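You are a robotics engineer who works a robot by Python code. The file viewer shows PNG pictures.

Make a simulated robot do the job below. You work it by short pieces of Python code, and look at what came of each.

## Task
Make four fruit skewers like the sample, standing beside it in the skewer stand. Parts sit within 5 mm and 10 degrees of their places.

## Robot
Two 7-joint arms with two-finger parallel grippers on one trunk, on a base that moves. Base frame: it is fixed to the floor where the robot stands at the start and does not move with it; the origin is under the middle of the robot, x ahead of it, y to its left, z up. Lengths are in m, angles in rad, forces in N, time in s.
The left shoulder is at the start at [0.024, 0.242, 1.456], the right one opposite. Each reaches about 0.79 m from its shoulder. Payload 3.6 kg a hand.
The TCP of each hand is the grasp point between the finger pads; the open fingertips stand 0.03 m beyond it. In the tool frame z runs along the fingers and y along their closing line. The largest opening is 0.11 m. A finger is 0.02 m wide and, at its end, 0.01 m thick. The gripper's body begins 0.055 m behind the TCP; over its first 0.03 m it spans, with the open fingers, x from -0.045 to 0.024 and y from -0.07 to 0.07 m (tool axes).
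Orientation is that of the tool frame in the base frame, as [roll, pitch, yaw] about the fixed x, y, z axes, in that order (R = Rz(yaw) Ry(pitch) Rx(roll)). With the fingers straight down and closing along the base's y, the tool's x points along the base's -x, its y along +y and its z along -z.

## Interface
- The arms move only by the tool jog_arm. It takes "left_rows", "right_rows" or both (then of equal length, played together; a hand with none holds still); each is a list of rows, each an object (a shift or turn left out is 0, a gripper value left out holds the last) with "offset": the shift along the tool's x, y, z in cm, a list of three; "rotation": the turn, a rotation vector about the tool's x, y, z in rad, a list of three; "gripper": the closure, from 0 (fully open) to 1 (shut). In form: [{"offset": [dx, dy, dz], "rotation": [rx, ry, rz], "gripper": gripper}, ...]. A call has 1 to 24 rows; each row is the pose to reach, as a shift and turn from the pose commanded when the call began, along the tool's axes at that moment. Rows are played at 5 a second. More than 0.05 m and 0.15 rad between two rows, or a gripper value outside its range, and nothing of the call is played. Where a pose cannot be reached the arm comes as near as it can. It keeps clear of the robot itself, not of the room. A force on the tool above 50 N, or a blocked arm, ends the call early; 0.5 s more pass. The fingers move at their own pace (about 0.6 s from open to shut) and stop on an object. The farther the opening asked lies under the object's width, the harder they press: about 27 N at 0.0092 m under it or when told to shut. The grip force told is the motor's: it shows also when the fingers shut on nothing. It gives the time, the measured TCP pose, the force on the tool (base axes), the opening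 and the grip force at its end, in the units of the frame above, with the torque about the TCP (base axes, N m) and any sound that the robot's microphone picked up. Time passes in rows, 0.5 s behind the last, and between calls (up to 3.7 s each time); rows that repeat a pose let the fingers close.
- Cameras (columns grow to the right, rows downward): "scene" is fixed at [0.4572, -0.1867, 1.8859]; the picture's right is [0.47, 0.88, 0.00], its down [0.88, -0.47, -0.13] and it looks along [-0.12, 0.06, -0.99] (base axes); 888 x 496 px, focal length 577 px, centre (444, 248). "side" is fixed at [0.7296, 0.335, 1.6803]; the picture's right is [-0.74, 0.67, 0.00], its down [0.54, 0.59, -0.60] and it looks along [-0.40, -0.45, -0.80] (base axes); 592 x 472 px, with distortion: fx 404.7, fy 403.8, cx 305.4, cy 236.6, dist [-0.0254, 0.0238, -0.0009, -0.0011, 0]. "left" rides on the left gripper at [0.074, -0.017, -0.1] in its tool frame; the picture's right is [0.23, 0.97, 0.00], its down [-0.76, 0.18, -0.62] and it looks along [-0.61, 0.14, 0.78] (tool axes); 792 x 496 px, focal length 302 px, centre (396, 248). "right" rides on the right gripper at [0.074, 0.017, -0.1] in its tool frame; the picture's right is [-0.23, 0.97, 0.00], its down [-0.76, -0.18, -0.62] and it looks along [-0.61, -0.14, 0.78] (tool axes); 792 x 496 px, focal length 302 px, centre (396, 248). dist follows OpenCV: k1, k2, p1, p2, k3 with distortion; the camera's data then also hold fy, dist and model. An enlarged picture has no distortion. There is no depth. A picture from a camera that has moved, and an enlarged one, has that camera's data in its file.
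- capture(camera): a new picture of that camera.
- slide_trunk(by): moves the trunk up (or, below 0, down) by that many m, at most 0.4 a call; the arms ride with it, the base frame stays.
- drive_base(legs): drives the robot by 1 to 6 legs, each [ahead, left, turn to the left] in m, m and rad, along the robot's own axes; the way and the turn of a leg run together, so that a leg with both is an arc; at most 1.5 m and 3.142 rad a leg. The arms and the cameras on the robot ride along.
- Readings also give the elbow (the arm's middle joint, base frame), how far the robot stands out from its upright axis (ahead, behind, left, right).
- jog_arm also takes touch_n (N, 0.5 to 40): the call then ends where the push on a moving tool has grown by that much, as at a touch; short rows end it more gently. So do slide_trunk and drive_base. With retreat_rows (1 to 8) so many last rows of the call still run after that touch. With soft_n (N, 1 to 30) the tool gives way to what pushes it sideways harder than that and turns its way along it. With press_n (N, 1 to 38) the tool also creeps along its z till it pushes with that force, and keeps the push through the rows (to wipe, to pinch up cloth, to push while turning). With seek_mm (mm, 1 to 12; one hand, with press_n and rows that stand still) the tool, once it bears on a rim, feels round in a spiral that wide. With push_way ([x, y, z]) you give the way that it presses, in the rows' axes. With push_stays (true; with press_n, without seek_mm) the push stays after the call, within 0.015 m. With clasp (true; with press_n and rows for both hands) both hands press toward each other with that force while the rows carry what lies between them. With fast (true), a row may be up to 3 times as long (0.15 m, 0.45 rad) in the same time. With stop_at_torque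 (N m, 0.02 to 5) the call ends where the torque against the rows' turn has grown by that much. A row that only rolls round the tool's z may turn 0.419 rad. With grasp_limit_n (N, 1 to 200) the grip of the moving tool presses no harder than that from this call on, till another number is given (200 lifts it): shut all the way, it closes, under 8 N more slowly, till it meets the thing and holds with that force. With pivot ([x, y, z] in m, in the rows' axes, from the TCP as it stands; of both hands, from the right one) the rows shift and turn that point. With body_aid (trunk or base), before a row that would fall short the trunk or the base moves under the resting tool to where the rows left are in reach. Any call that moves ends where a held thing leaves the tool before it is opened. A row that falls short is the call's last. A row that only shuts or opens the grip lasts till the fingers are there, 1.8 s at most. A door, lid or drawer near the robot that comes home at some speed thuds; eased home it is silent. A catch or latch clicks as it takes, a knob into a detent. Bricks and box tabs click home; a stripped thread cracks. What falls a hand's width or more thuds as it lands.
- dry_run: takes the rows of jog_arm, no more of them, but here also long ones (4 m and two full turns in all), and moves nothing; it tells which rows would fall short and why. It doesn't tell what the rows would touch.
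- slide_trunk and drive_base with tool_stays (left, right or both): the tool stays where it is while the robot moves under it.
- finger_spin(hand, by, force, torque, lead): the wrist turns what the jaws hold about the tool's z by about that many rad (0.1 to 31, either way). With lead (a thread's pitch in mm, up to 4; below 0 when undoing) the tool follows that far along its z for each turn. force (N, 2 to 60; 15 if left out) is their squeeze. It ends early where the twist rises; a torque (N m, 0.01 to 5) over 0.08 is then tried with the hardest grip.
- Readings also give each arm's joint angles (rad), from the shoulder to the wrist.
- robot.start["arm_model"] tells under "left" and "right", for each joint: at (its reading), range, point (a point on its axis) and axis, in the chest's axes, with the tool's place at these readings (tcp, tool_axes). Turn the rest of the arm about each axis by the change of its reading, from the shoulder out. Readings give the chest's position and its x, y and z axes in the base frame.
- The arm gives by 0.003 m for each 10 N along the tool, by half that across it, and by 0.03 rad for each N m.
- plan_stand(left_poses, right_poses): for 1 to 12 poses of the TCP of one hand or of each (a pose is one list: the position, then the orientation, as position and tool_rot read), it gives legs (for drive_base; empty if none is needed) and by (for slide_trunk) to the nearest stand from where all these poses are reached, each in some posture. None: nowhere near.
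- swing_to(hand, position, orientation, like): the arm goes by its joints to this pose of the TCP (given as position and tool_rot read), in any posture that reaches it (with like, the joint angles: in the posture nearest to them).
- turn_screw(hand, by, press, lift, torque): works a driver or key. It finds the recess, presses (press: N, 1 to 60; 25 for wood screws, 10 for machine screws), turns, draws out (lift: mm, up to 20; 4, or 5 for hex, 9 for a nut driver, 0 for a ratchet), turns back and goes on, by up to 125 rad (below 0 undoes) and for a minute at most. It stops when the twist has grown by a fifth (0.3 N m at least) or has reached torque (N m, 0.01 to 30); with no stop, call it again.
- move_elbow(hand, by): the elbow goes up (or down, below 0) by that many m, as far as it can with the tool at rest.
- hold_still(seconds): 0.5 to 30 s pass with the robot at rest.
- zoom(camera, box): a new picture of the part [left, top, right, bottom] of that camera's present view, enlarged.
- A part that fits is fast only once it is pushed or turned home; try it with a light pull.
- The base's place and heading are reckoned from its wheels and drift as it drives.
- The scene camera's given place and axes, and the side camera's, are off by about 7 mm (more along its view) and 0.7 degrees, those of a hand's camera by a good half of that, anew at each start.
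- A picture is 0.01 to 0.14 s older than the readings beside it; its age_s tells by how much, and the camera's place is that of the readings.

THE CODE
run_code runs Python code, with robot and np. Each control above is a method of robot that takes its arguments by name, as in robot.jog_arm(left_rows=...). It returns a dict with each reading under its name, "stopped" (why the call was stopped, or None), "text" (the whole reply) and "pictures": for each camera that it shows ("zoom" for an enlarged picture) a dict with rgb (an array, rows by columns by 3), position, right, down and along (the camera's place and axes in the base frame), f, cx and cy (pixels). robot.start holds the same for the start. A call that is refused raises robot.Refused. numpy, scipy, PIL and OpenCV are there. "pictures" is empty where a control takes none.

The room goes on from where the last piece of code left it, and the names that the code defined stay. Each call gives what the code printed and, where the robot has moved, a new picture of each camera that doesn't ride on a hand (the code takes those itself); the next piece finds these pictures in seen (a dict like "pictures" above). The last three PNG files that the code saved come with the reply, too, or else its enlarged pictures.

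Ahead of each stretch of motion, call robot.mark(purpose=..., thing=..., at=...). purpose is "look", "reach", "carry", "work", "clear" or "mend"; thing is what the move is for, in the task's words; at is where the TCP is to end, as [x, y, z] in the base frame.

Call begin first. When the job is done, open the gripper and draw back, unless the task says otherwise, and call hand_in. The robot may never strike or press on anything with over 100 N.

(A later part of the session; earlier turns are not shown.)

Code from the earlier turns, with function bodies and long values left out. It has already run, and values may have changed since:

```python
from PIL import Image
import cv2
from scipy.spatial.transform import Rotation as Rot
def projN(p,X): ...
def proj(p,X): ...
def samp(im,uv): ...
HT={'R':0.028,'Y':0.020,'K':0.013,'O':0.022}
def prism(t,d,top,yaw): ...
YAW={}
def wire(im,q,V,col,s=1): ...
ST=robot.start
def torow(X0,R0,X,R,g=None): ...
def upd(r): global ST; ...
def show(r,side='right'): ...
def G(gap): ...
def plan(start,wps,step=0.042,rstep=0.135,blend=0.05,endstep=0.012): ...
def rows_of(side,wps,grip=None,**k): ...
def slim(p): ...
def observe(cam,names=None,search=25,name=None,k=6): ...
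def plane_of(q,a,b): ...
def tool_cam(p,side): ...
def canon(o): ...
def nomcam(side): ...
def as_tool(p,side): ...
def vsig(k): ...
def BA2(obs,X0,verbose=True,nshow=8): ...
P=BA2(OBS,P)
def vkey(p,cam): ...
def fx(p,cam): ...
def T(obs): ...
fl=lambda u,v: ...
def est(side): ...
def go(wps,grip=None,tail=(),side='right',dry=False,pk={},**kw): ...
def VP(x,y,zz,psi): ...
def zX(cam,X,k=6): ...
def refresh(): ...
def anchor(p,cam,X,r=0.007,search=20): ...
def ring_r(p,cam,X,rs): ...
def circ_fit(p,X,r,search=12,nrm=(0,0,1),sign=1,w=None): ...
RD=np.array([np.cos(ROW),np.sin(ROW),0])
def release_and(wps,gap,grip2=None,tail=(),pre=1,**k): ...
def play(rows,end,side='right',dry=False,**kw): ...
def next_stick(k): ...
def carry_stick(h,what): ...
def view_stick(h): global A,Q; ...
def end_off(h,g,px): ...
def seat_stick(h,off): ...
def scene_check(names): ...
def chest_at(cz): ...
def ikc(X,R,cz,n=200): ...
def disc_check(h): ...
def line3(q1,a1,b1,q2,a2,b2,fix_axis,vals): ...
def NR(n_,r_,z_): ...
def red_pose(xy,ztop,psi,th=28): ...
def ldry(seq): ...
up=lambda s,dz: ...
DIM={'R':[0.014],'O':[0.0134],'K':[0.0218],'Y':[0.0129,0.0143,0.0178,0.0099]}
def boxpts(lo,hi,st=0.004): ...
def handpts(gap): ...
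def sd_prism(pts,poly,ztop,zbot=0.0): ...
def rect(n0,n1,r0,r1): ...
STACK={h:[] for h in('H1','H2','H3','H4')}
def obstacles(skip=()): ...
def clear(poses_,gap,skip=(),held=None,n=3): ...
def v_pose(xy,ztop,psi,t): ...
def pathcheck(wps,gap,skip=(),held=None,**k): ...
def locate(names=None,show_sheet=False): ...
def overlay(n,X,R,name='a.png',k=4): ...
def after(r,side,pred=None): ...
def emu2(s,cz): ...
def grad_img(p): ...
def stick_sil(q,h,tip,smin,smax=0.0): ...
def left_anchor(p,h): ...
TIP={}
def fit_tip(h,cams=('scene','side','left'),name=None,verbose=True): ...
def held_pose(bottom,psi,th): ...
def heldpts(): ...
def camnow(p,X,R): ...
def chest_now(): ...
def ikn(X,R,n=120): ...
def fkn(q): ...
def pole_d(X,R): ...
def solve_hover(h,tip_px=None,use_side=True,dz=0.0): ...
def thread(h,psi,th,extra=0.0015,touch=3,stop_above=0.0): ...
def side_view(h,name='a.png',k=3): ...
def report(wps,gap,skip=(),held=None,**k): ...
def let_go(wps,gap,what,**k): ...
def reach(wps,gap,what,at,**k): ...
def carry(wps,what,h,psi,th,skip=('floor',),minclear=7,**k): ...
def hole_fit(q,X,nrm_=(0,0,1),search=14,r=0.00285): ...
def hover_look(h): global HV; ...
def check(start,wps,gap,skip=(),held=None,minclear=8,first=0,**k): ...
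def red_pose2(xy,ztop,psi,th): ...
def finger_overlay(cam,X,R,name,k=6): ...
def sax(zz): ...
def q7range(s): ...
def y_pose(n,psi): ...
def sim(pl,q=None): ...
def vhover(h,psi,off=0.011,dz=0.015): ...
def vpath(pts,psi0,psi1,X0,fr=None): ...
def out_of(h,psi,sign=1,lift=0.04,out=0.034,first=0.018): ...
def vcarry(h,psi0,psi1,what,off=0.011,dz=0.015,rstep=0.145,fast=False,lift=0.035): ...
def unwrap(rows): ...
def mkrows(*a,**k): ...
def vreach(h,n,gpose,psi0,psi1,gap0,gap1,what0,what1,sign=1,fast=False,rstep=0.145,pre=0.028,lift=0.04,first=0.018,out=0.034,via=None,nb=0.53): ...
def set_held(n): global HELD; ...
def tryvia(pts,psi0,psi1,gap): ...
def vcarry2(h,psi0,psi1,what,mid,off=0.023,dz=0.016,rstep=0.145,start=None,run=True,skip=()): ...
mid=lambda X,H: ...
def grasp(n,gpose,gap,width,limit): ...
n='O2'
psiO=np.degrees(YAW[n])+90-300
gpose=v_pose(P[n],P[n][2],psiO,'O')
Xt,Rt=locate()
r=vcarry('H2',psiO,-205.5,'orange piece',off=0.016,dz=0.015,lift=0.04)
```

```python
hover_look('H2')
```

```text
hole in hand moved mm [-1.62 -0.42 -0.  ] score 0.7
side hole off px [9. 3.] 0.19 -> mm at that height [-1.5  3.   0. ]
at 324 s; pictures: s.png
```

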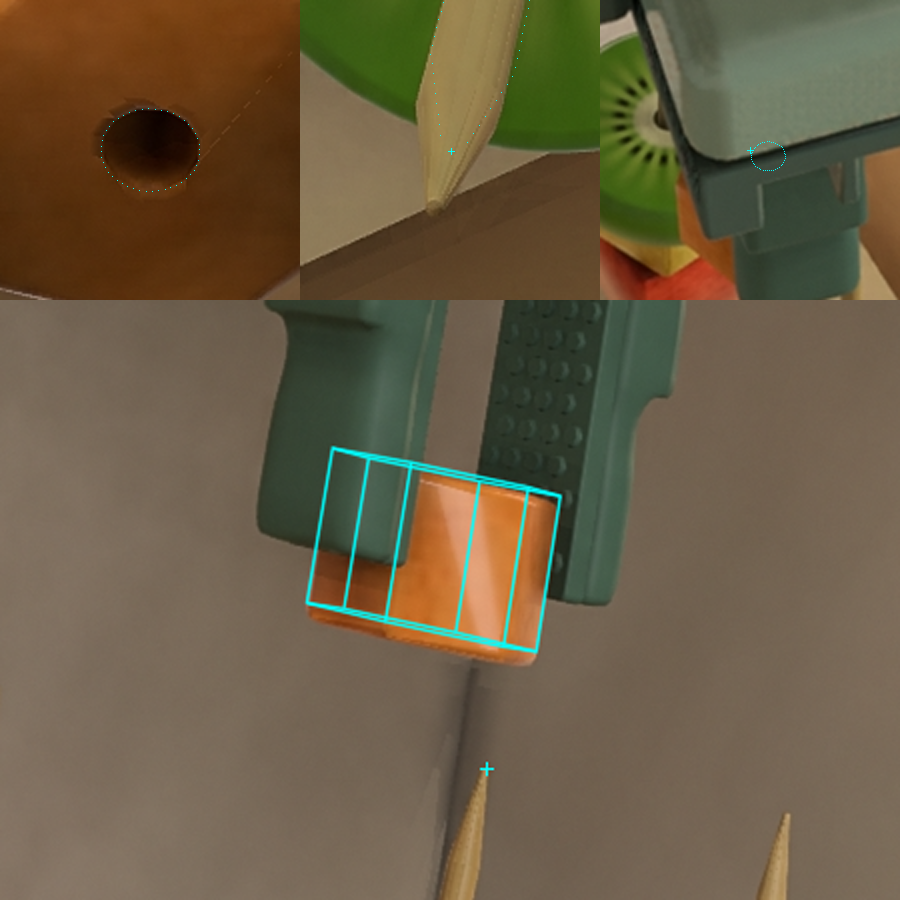

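```python
solve_hover('H2',(436,208),use_side=False,dz=-0.0019)
r=thread('H2',-205.5,0,extra=0.0,touch=2,stop_above=0.0003)
print(r['stopped'], ST['right_finger_gap'])
side_view('H2',k=4)
```

```text
right says [-1.6  2.2  0. ]
hand correction mm [-0.99  1.58 -1.93]
t 328.0 stop: None X [0.4598 0.0032 0.9166] psi 154.24 zax [ 0.0007  0.0014 -1.    ] F [-0.5, -0.1, 0.3] gap 0.0263 grip 2.7 q [0.784, 0.611, -1.037, 1.669, 1.541, -1.946, 2.377] elb [0.3595, -0.2682, 1.1161] chest 1.309
bottom above seat by reading mm 2.8 rows 14
None 0.0263
at 328 s; pictures: scene, side, a.png
```

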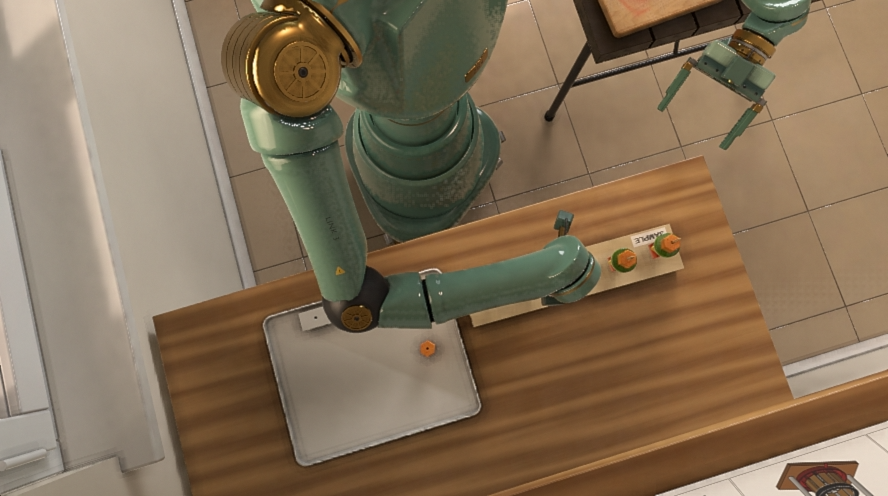

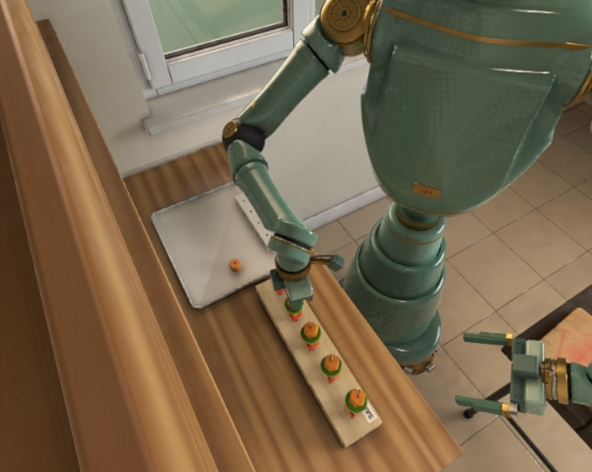

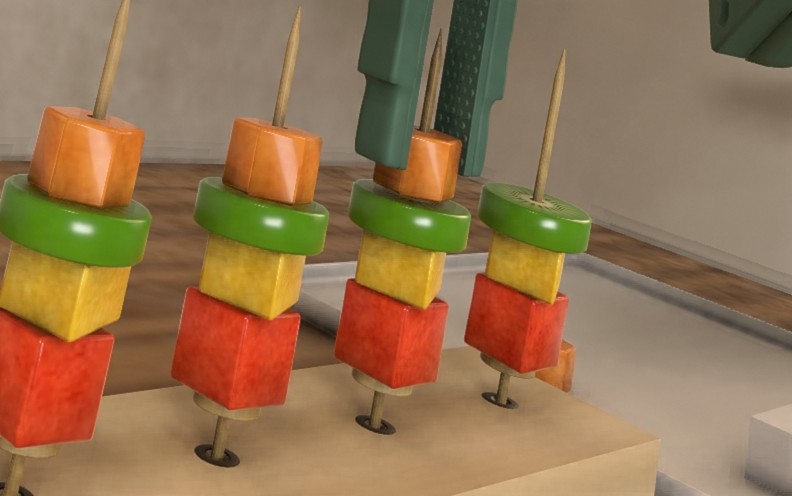

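```python
p=zX('left',P['H2']+[0,0,0.085],6);im=p['rgb'][::-1,::-1];Image.fromarray(cv2.resize(im[98:398,171:621],None,fx=2,fy=2,interpolation=cv2.INTER_CUBIC)).save('a.png')
```

```text
at 328 s; pictures: a.png
```

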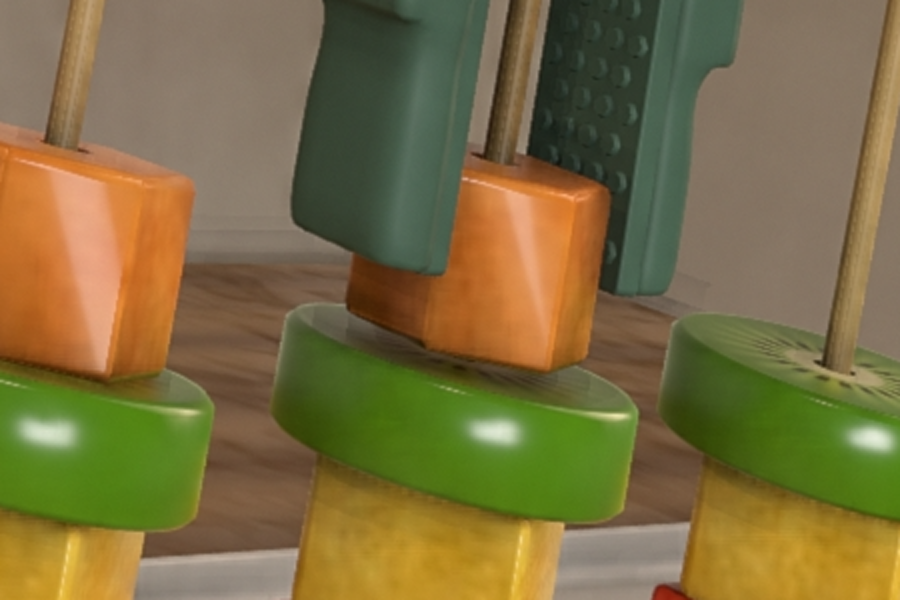

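```python
X,R=est('right');e=(X-[0,0,0.002],R)
r=play([torow(X,R,*e)],e,touch_n=2)
STACK['H2'].append('O');HELD=None
n='O1';psiO=np.degrees(YAW[n])+90-360;gpose=v_pose(P[n],P[n][2],psiO,'O');print(psiO,clear([gpose],0.038,[n,'floor']))
vreach('H2',n,gpose,-205.5,psiO,0.040,0.038,'orange piece','orange piece',sign=-1,pre=0.03,via=lambda w1,end:[NR(0.525,w1@RD-0.04,w1[2]),NR(0.525,-0.055,0.92)])
refresh();Xt,Rt=locate();overlay(n,Xt,Rt,'b.png');side_view('H3',k=3)
tp,ims=fit_tip('H1',name='t.png')
```

```text
t 328.6 stop: None X [0.4609 0.0035 0.9135] psi 154.24 zax [ 0.0016  0.0032 -1.    ] F [0.2, 0.1, 1.2] gap 0.0263 grip 3.0 q [0.78, 0.609, -1.037, 1.663, 1.536, -1.939, 2.372] elb [0.3566, -0.2678, 1.1163] chest 1.3091
-211.8 [('rimL', 31.4, 0), ('fruitH1', 52.0, 0), ('stickH1', 66.6, 0)]
rows 3 clear [('stickH2', 12.4, 0), ('fruitH3', 26.6, 0), ('fruitH1', 34.1, 0)] pole 0.555
9 [('O1', 20.1, 8), ('fruitH2', 29.2, 0), ('stickH2', 31.5, 0)] pole 0.44
sim end q [ 0.35  1.07 -0.84  1.65  1.4  -1.37  1.85] min margin 0.6 at 0 [ 0.81  0.62 -1.04  1.68  1.58 -1.98  2.4 ] max err 0.0002
sim end q [ 0.34  1.01 -0.85  1.55  1.34 -1.31  1.8 ] min margin 0.97 at 0 [ 0.34  1.01 -0.85  1.55  1.34 -1.31  1.8 ] max err 0.0
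t 330.1 stop: None X [ 0.4914 -0.0131  0.9531] psi 154.24 zax [ 0.0016  0.0032 -1.    ] F [-0.2, -0.5, -0.6] gap 0.0403 grip 0.1 q [0.864, 0.661, -1.009, 1.662, 1.663, -2.011, 2.358] elb [0.3732, -0.2794, 1.1389] chest 1.309
t 332.2 stop: None X [ 0.4682 -0.2301  0.8351] psi 148.34 zax [ 0.0009 -0.0024 -1.    ] F [-1.0, -1.0, 0.3] gap 0.0379 grip 0.0 q [0.344, 1.079, -0.838, 1.649, 1.396, -1.368, 1.854] elb [0.2884, -0.4193, 1.1577] chest 1.311
["right joints allow a turn about the tool's z of: [1.047, -4.887]"]
seen {'O1': 0.01} true-est mm [-0.5  0.7  1.8] mrad [-0.5  1.9 -1.1]
H1 tip-socket mm [-7.1  3.6] [1.12 1.25 0.78]
at 332 s; pictures: scene, side, b.png, a.png, t.png
```

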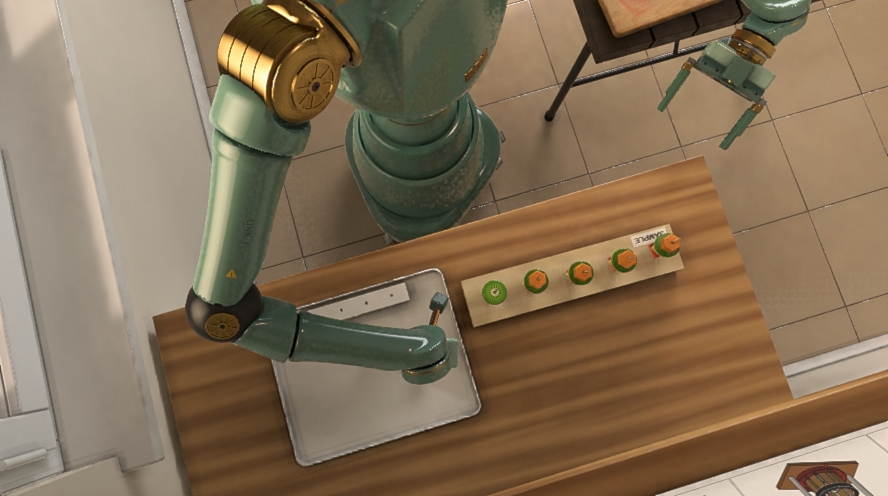

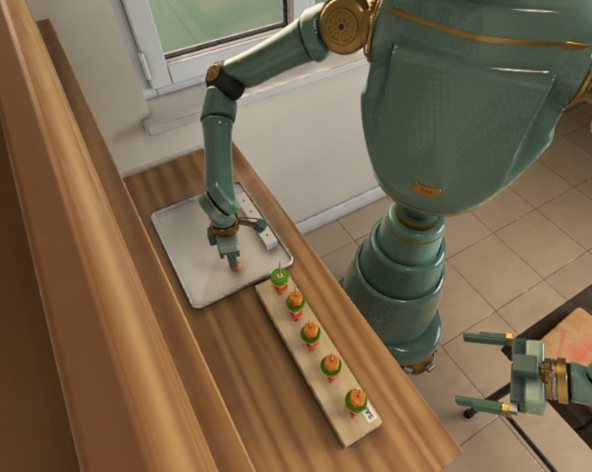

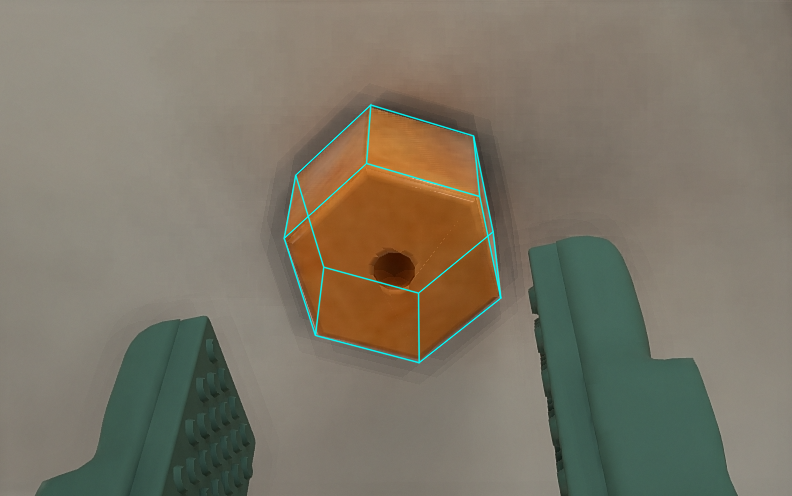

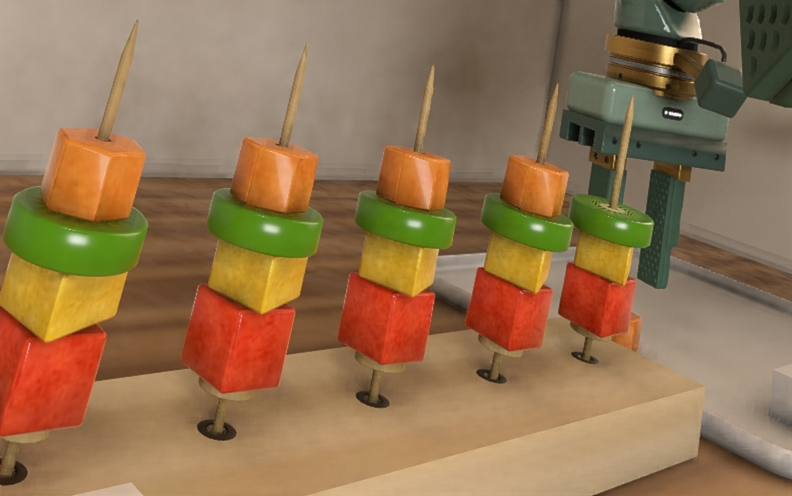

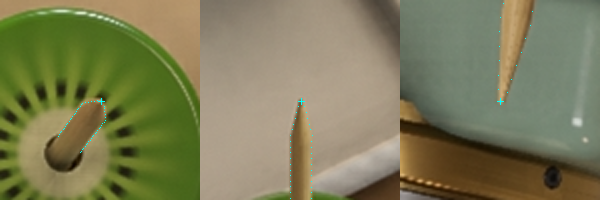

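```python
grasp('O1',gpose,0.038,0.0262,4)
r=vcarry('H1',psiO,-205.5,'orange piece',off=0.016,dz=0.015,lift=0.06)
```

```text
clear [('floor', 11.0, 0), ('rimL', 31.4, 0), ('fruitH1', 52.0, 0)]
t 334.5 stop: None X [ 0.4694 -0.2295  0.8028] psi 148.22 zax [ 0.0019  0.0031 -1.    ] F [1.2, 0.6, 2.3] gap 0.0263 grip 4.6 q [0.333, 1.007, -0.846, 1.539, 1.34, -1.302, 1.784] elb [0.2895, -0.4029, 1.1354] chest 1.311
["right joints allow a turn about the tool's z of: [1.222, -4.712]"]
sim end q [ 0.79  0.92 -0.95  1.99  1.79 -2.06  2.47] min margin 0.49 at 6 [ 0.71  1.05 -0.88  2.02  1.78 -1.97  2.36] max err 0.0001
sim end q [ 0.62  0.83 -0.95  1.87  1.53 -1.88  2.31] min margin 0.65 at 0 [ 0.62  0.83 -0.95  1.87  1.53 -1.88  2.31] max err 0.0
rows 9 clear [('stickH1', 15.0, 6), ('stickH2', 58.3, 7), ('fruitH2', 68.9, 7)] pole 0.407
t 336.9 stop: None X [ 0.4502 -0.0809  0.9931] psi 154.7 zax [ 0.0083  0.0012 -1.    ] F [-0.3, 0.5, -0.3] gap 0.0262 grip 4.2 q [0.798, 0.927, -0.962, 2.004, 1.789, -2.046, 2.468] elb [0.3548, -0.355, 1.1681] chest 1.311
at 337 s; pictures: scene, side
```

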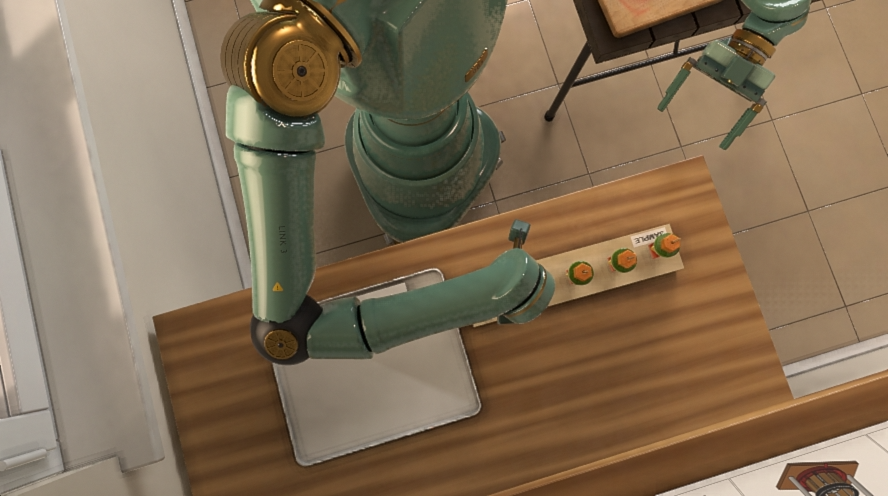

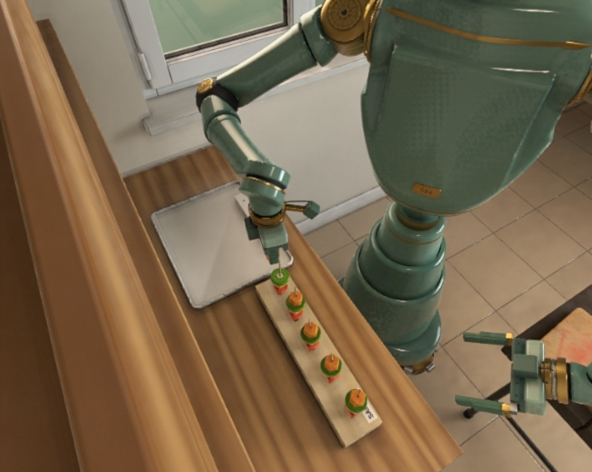

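```python
hover_look('H1')
```

```text
hole in hand moved mm [ 0.55 -0.37 -0.  ] score 0.72
side hole off px [-7.  -4.1] 0.2 -> mm at that height [ 0.7 -3.1  0. ]
at 337 s; pictures: s.png
```

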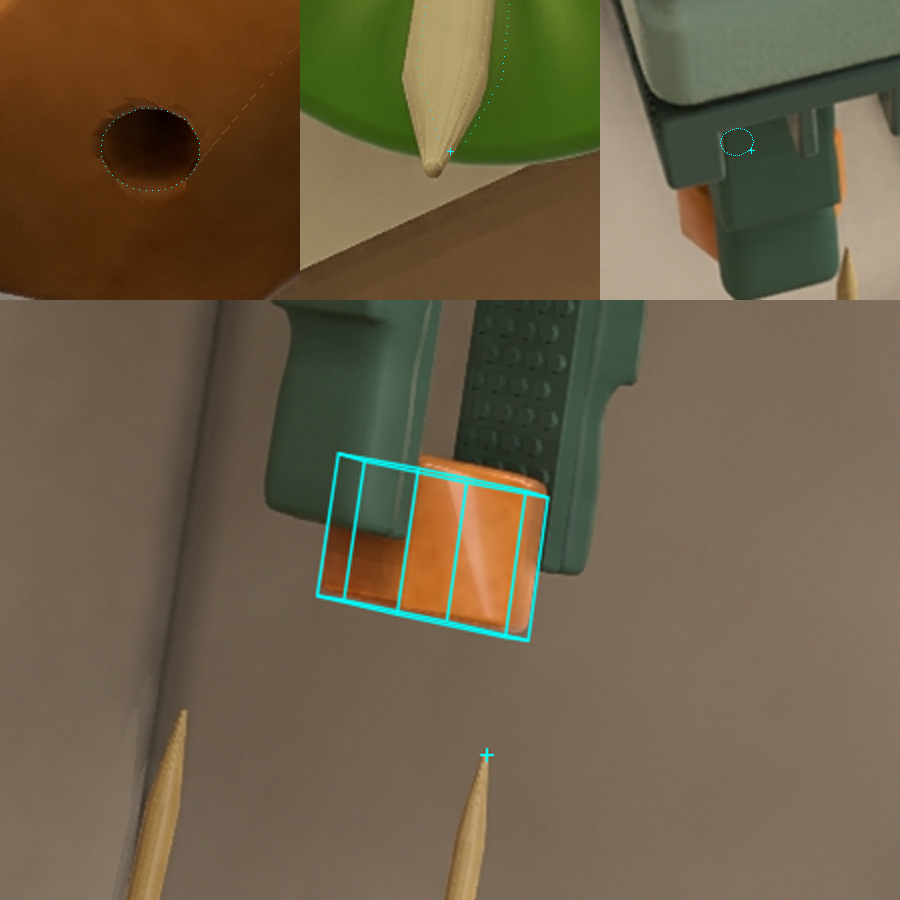

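```python
solve_hover('H1',(433,170),use_side=False,dz=0.0012)
r=thread('H1',-205.5,0,extra=0.0,touch=2,stop_above=0.0)
print(r['stopped'], ST['right_finger_gap'])
refresh();p=zX('left',P['H1']+[0,0,0.075],6);im=p['rgb'][::-1,::-1];Image.fromarray(im).save('a.png')
```

```text
right says [-0.2  1.2  0. ]
hand correction mm [-0.53  1.46  1.18]
t 341.7 stop: stopped in row 15 (right hand): the force on the tool changed by as much as was asked; the commanded pose now lies on the row's line, as far along as the tool got X [ 0.4443 -0.0785  0.9141] psi 154.3 zax [ 0.0024 -0.0018 -1.    ] F [-0.1, 0.1, -0.5] gap 0.0262 grip 4.4 q [0.635, 0.846, -0.958, 1.874, 1.534, -1.878, 2.32] elb [0.3327, -0.348, 1.1294] chest 1.3081
bottom above seat by reading mm 0.3 rows 15
stopped in row 15 (right hand): the force on the tool changed by as much as was asked; the commanded pose now lies on the row's line, as far along as the tool got 0.0262
at 342 s; pictures: scene, side, a.png
```

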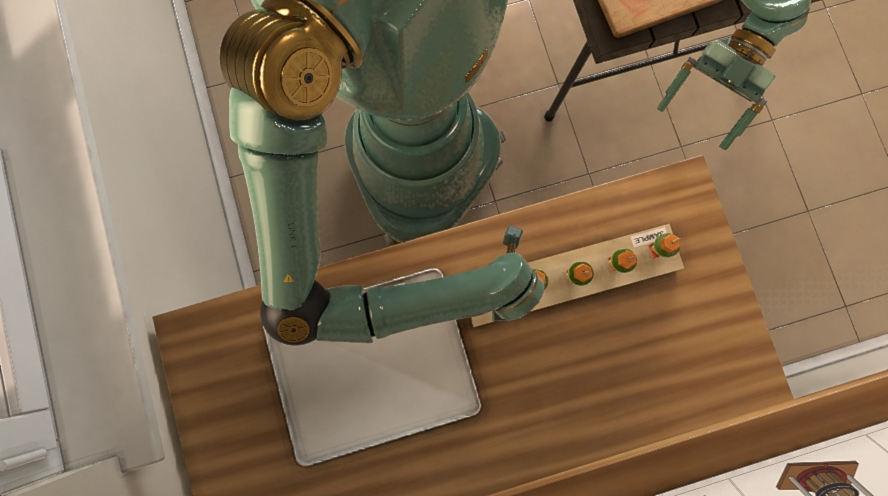

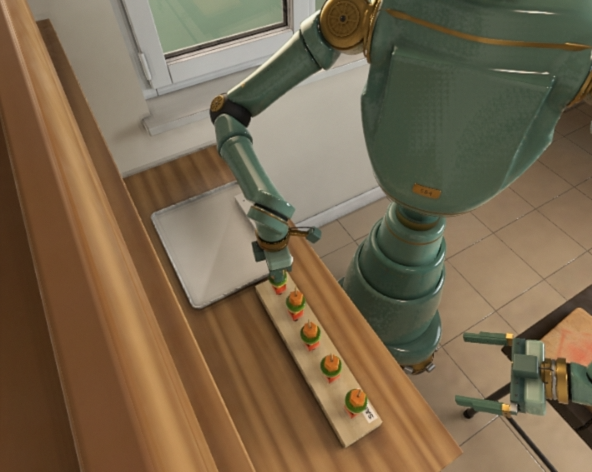

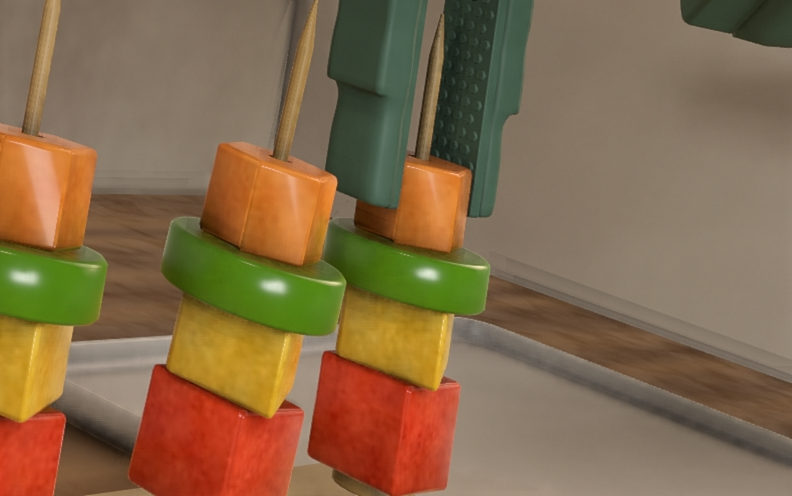

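```python
X,R=est('right');wA=out_of('H1',-205.5,-1);w1=wA[-1][0]
wps=[wA[0],(w1,R,0.02),(NR(0.50,-0.02,0.99),R,0.03),(NR(0.50,-0.14,1.0),R)]
STACK['H1'].append('O');HELD=None
k=dict(endstep=0.03,blend=0.01)
pl=plan((X,R),wps,**k);gaps=[0.04 if p[2]<3 else 0.11 for p in pl]
print([(np.round(p[0],3).tolist(),round(p[2],2)) for p in pl]);print(clear(pl,gaps,['fruitH1']),clear(pl[1:],gaps[1:]),min(pole_d(p[0],p[1]) for p in pl));sim(pl)
```

```text
[([0.448, -0.077, 0.932], np.float64(1.02)), ([0.461, -0.084, 0.944], np.float64(1.53)), ([0.473, -0.092, 0.956], np.float64(2.05)), ([0.479, -0.113, 0.974], np.float64(2.57)), ([0.481, -0.138, 0.99], np.float64(3.06)), ([0.473, -0.176, 0.994], np.float64(3.39)), ([0.464, -0.214, 0.997], np.float64(3.72)), ([0.456, -0.248, 1.0], np.float64(4.0))]
[('stickH1', 12.3, 0), ('fruitH2', 27.1, 0), ('stickH2', 39.8, 0)] [('stickH1', 14.5, 0), ('fruitH1', 17.9, 0), ('fruitH2', 35.6, 0)] 0.3343890598143241
sim end q [ 0.48  1.47 -0.76  2.06  1.79 -1.57  1.93] min margin 0.45 at 7 [ 0.48  1.47 -0.76  2.06  1.79 -1.57  1.93] max err 0.0002
at 342 s; pictures: none, as the robot has not moved
```

```python
robot.mark(purpose='clear',thing='orange piece',at=list(map(float,wps[-1][0])))
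rows,end=release_and(wps,0.040,grip2=lambda a:G(0.04) if a<3 else 0.0,**k);r=play(rows,end)
refresh();side_view('H3',k=3)
p=zX('scene',P['H3']+[0,0,0.07],3.5);Image.fromarray(p['rgb']).save('b.png')
p=zX('side',P['H3']+[0,0,0.06],2.6);Image.fromarray(p['rgb']).save('c.png')
```

```text
t 344.2 stop: None X [ 0.4575 -0.2507  1.0003] psi 154.41 zax [ 0.0052 -0.0007 -1.    ] F [-0.5, -0.3, 0.4] gap 0.1094 grip 0.1 q [0.492, 1.487, -0.785, 2.063, 1.778, -1.545, 1.913] elb [0.2845, -0.4697, 1.2735] chest 1.3081
at 344 s; pictures: scene, side, a.png, b.png, c.png
```

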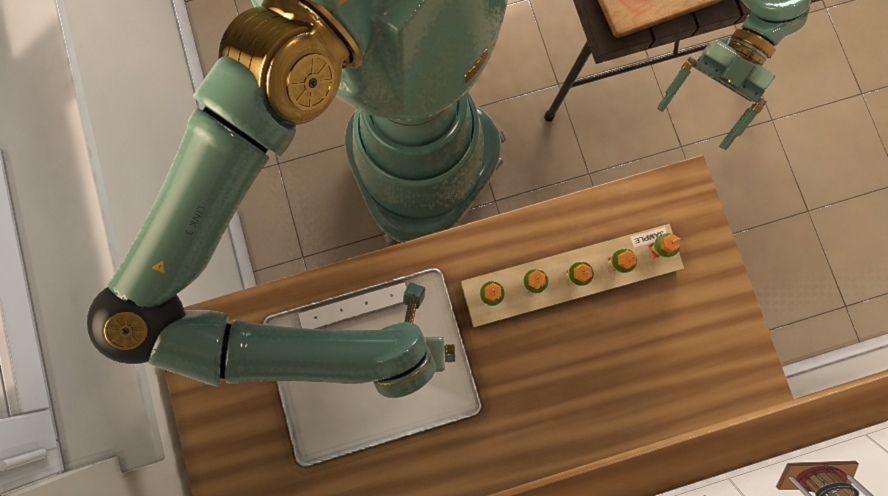

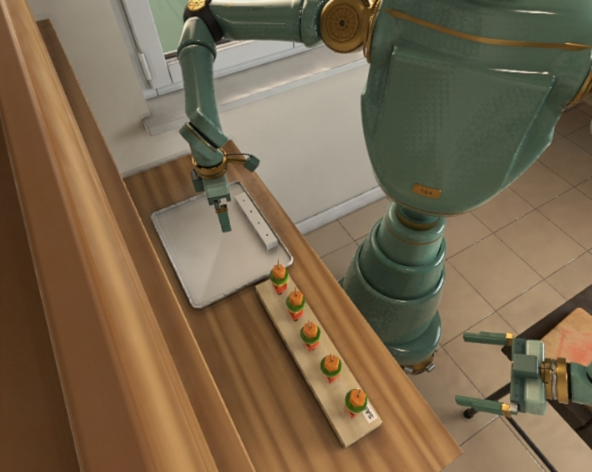

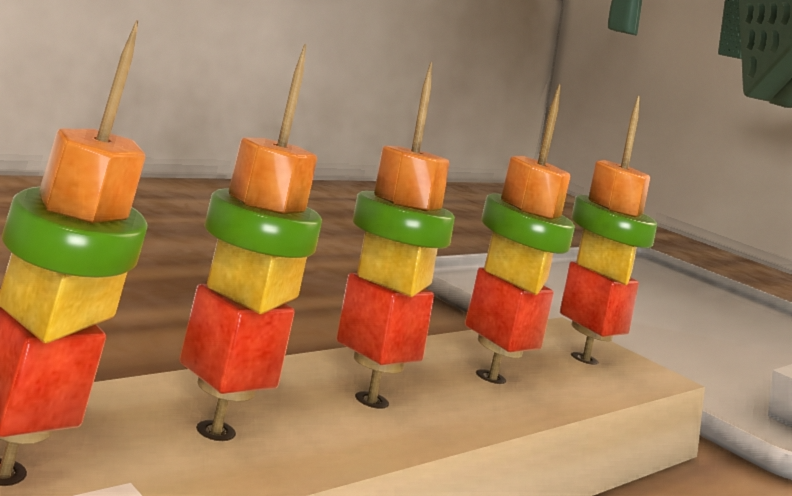

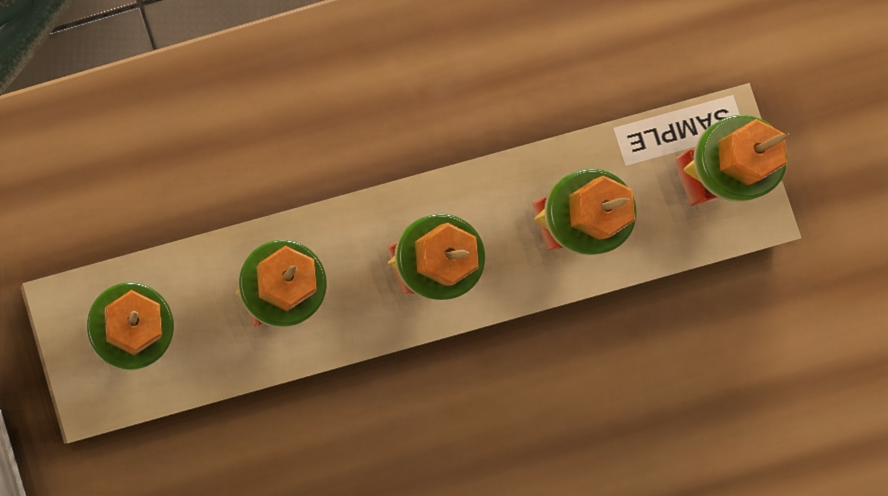

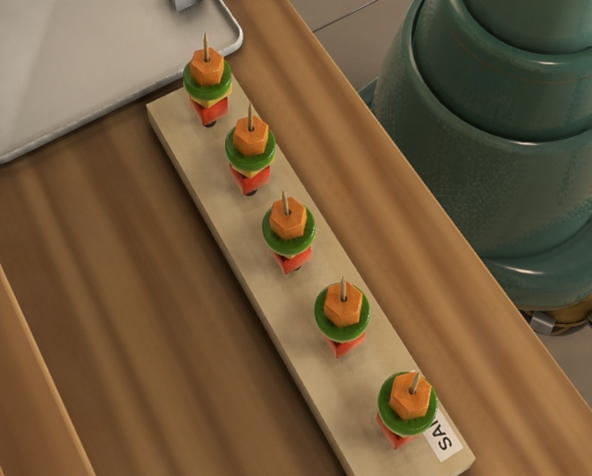

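```python
print(DIM)
ims=[]
for h in ['H1','H2','H3','H4','H5']:
    fit_tip(h)
    top=np.r_[P[h][:2]+(TIP[h]-P[h])[:2]*0.75,0.896]
    p=zX('scene',top,6);q=fx(p,'scene');u=np.round(proj(q,top)).astype(int);c=p['rgb'][u[1]-85:u[1]+85,u[0]-85:u[0]+85];ims.append(cv2.resize(c,None,fx=2,fy=2,interpolation=cv2.INTER_CUBIC))
Image.fromarray(np.concatenate([np.concatenate(ims[:3],1),np.concatenate(ims[3:]+[ims[0]*0],1)])).save('a.png')
```

```text
{'R': [0.014], 'O': [0.0134], 'K': [0.0218], 'Y': [0.0129, 0.0143, 0.0178, 0.0099]}
H1 tip-socket mm [-8.3 -4. ] [1.42 1.15 0.61]
H2 tip-socket mm [-9.6 -5.7] [1.27 1.17 0.54]
H3 tip-socket mm [ 5.9 -8.9] [1.35 1.13 0.63]
H4 tip-socket mm [ 2.  -8.2] [1.26 1.12 0.65]
H5 tip-socket mm [-7.  -3.5] [0.97 1.05 0.72]
at 344 s; pictures: a.png
```

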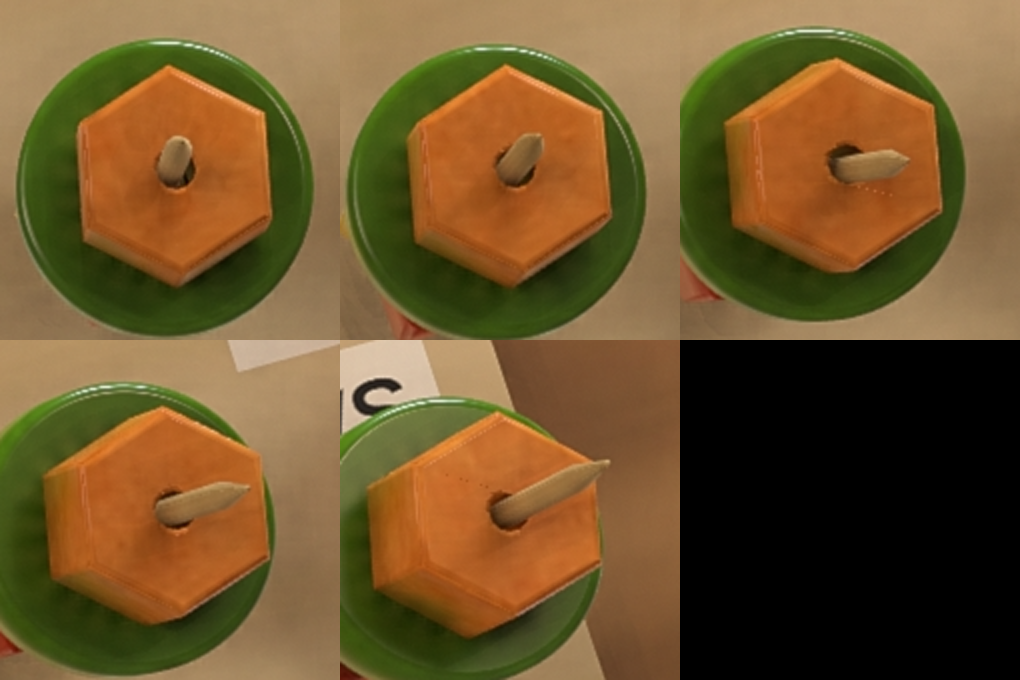

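```python
def model(h,t,yaw,dx=(0,0,0)):
    piv=P[h]-[0,0,0.012];ax=TIP[h]-piv;ax/=np.linalg.norm(ax);zt=0.8125+sum(HT[a] for a in 'RYKO'[:'RYKO'.index(t)+1])
    V=prism(t,DIM[t],np.array([0,0,zt-piv[2]]),yaw);rv=np.cross([0,0,1],ax);return piv+Rot.from_rotvec(rv).apply(V)+dx
def edges_score(g,q,V,t):
    n=len(V)//2;c=V.mean(0);cam=q['position'];vis=[]
    for i in range(n):
        m=(V[i]+V[(i+1)%n]+V[n+i]+V[n+(i+1)%n])/4;nr=np.cross(V[(i+1)%n]-V[i],V[n+i]-V[i]);nr*=np.sign(nr@(m-c));vis.append(nr@(cam-m)>0)
    E=[]
    for i in range(n):
        if vis[i]:E+=[(V[n+i],V[n+(i+1)%n],0.1,0.9)]+([(V[i],V[(i+1)%n],0.1,0.9)] if t=='R' else [])
        if vis[i]!=vis[i-1]:E.append((V[i],V[n+i],0.35,0.9))
    s=[]
    for a,b,f0,f1 in E:
        U=projN(q,a+np.linspace(f0,f1,14)[:,None]*(b-a));d=U[-1]-U[0];N=np.array([-d[1],d[0]])/np.linalg.norm(d)
        s.append(np.sqrt(np.linalg.norm(samp(g,U+2.5*N)-samp(g,U-2.5*N),axis=1)).mean())
    return np.mean(s)
from scipy.optimize import minimize
ims=[]
for h in ['H5','H4','H3','H2','H1']:
    p=zX('left',P[h]+[0,0,0.05],4.5 if h in('H5','H4') else 6);q=left_anchor(p,h)[0];g=grad_img(p);im=p['rgb'].copy();out=[]
    for t,y0 in(('R',77),('Y',193)):
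        best=max(((edges_score(g,q,model(h,t,np.radians(y0+dy),np.r_[lat*q['right'][:2],dz]),t),dy,lat,dz) for dy in np.arange(-16,17,2.) for lat in np.arange(-0.002,0.0021,0.0005) for dz in np.arange(-0.002,0.0021,0.0005)))
        s=minimize(lambda x:-edges_score(g,q,model(h,t,np.radians(y0+x[0]),np.r_[x[1]/1000*q['right'][:2],x[2]/1000]),t),[best[1],best[2]*1000,best[3]*1000],method='Nelder-Mead',options=dict(initial_simplex=np.array([best[1],best[2]*1000,best[3]*1000])+np.r_[np.zeros((1,3)),np.diag([1,.3,.3])]))
        x=s.x;out.append((t,round(y0+x[0],1),round(x[1],1),round(x[2],1)));wire(im,q,model(h,t,np.radians(y0+x[0]),np.r_[x[1]/1000*q['right'][:2],x[2]/1000]),(0,255,255))
    for t,y0 in(('K',0),('O',64.5)):wire(im,q,model(h,t,np.radians(y0)),(255,255,255))
    print(h,out);ims.append(im[::-1,::-1][:,256:536])
Image.fromarray(np.concatenate(ims,1)).save('a.png')
```

```text
H5 [('R', np.float64(71.1), np.float64(-0.0), np.float64(0.9)), ('Y', np.float64(193.2), np.float64(0.1), np.float64(0.2))]
H4 [('R', np.float64(78.9), np.float64(1.1), np.float64(0.1)), ('Y', np.float64(194.5), np.float64(-1.0), np.float64(0.0))]
H3 [('R', np.float64(90.2), np.float64(0.3), np.float64(0.2)), ('Y', np.float64(195.1), np.float64(-0.6), np.float64(-0.2))]
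H2 [('R', np.float64(85.5), np.float64(-0.5), np.float64(0.5)), ('Y', np.float64(193.5), np.float64(-0.1), np.float64(-0.3))]
H1 [('R', np.float64(83.8), np.float64(-0.4), np.float64(-0.3)), ('Y', np.float64(198.0), np.float64(0.4), np.float64(-0.0))]
at 344 s; pictures: a.png
```

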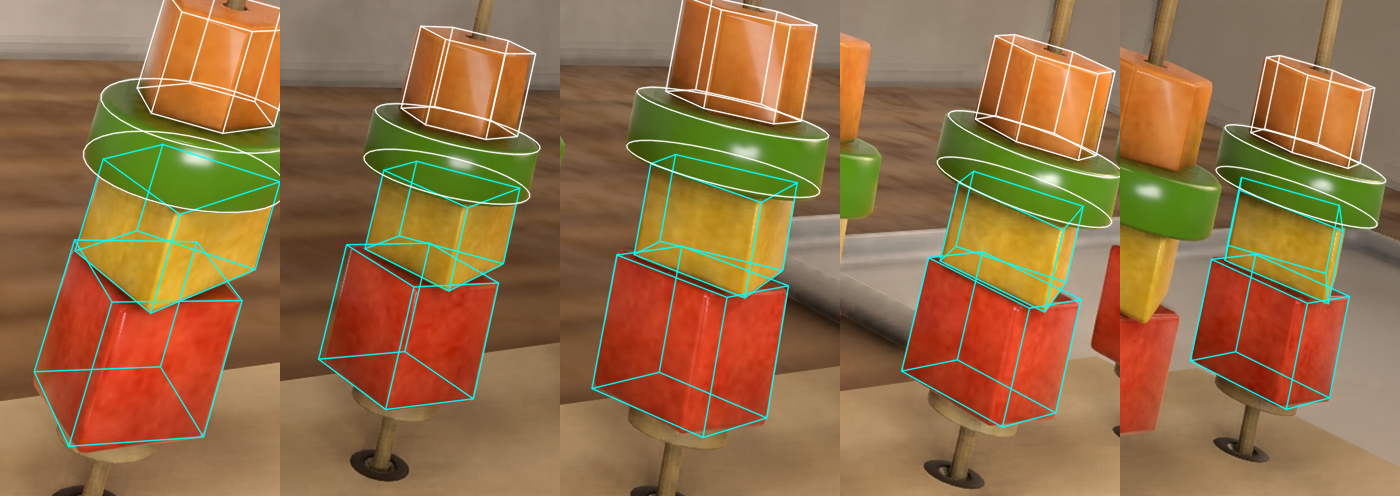

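```python
ims=[]
for h in ['H5','H4','H3','H2','H1']:
    c=np.r_[P[h][:2]+(TIP[h]-P[h])[:2]*0.3,0.826]
    p=zX('left',c,6);q=left_anchor(p,h)[0];u=np.round(proj(q,c)).astype(int);w={'H5':200,'H4':165,'H3':135,'H2':115,'H1':100}[h];s=200/w
    im=cv2.resize(p['rgb'],None,fx=s,fy=s,interpolation=cv2.INTER_CUBIC);raw=im.copy();wire(im,q,model(h,'R',np.radians(77)),(0,255,255),s)
    U=np.round(u*s).astype(int);cr=lambda a:np.pad(a,((200,200),(200,200),(0,0)))[U[1]+30:U[1]+370,U[0]+50:U[0]+350][::-1,::-1]
    ims.append(np.concatenate([cr(raw),cr(im)]))
Image.fromarray(np.concatenate(ims,1)).save('a.png')
ims=[]
for h in ['H5','H4','H3','H2','H1']:
    c=np.r_[P[h][:2]+(TIP[h]-P[h])[:2]*0.3,0.826]
    p=zX('side',c,6);q=fx(p,'side');u=np.round(proj(q,c)).astype(int);s=2
    im=cv2.resize(p['rgb'],None,fx=s,fy=s,interpolation=cv2.INTER_CUBIC);raw=im.copy();wire(im,q,model(h,'R',np.radians(77)),(0,255,255),s)
    U=u*s;cr=lambda a:a[U[1]-130:U[1]+130,U[0]-140:U[0]+140]
    ims.append(np.concatenate([cr(raw),cr(im)]))
Image.fromarray(np.concatenate(ims,1)).save('b.png')
```

```text
at 344 s; pictures: a.png, b.png
```

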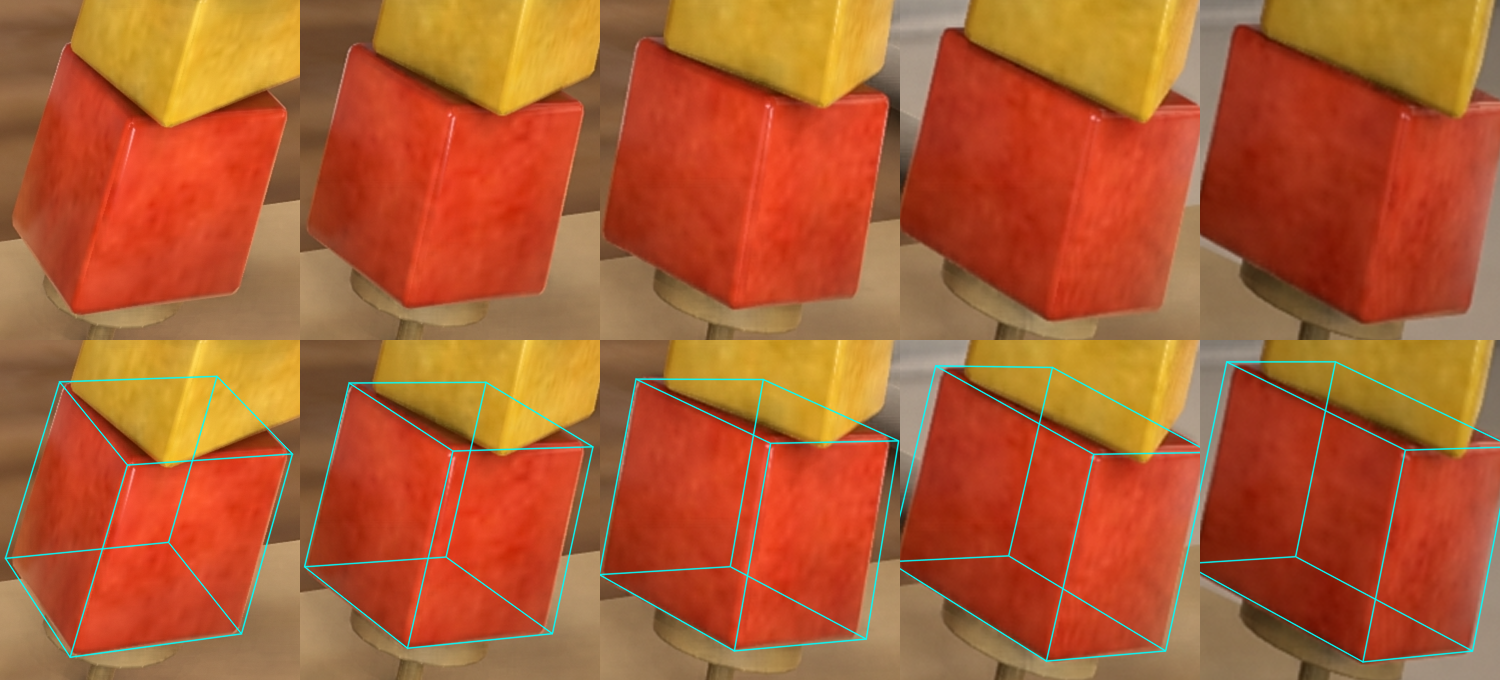

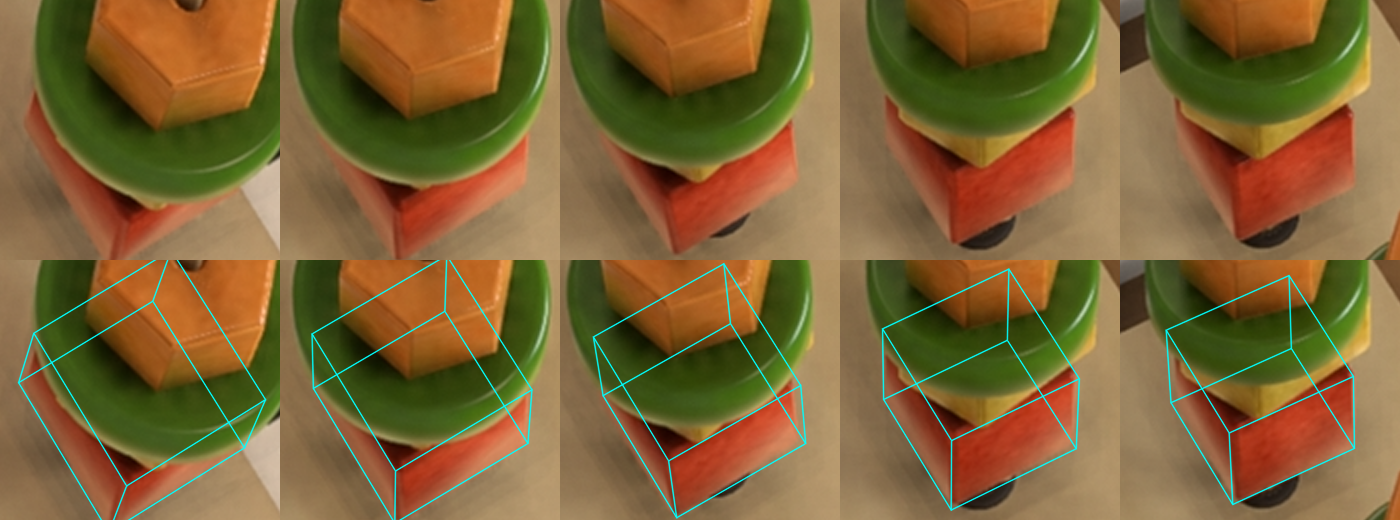

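Request:
hand_in()

```text
Handed in.
```

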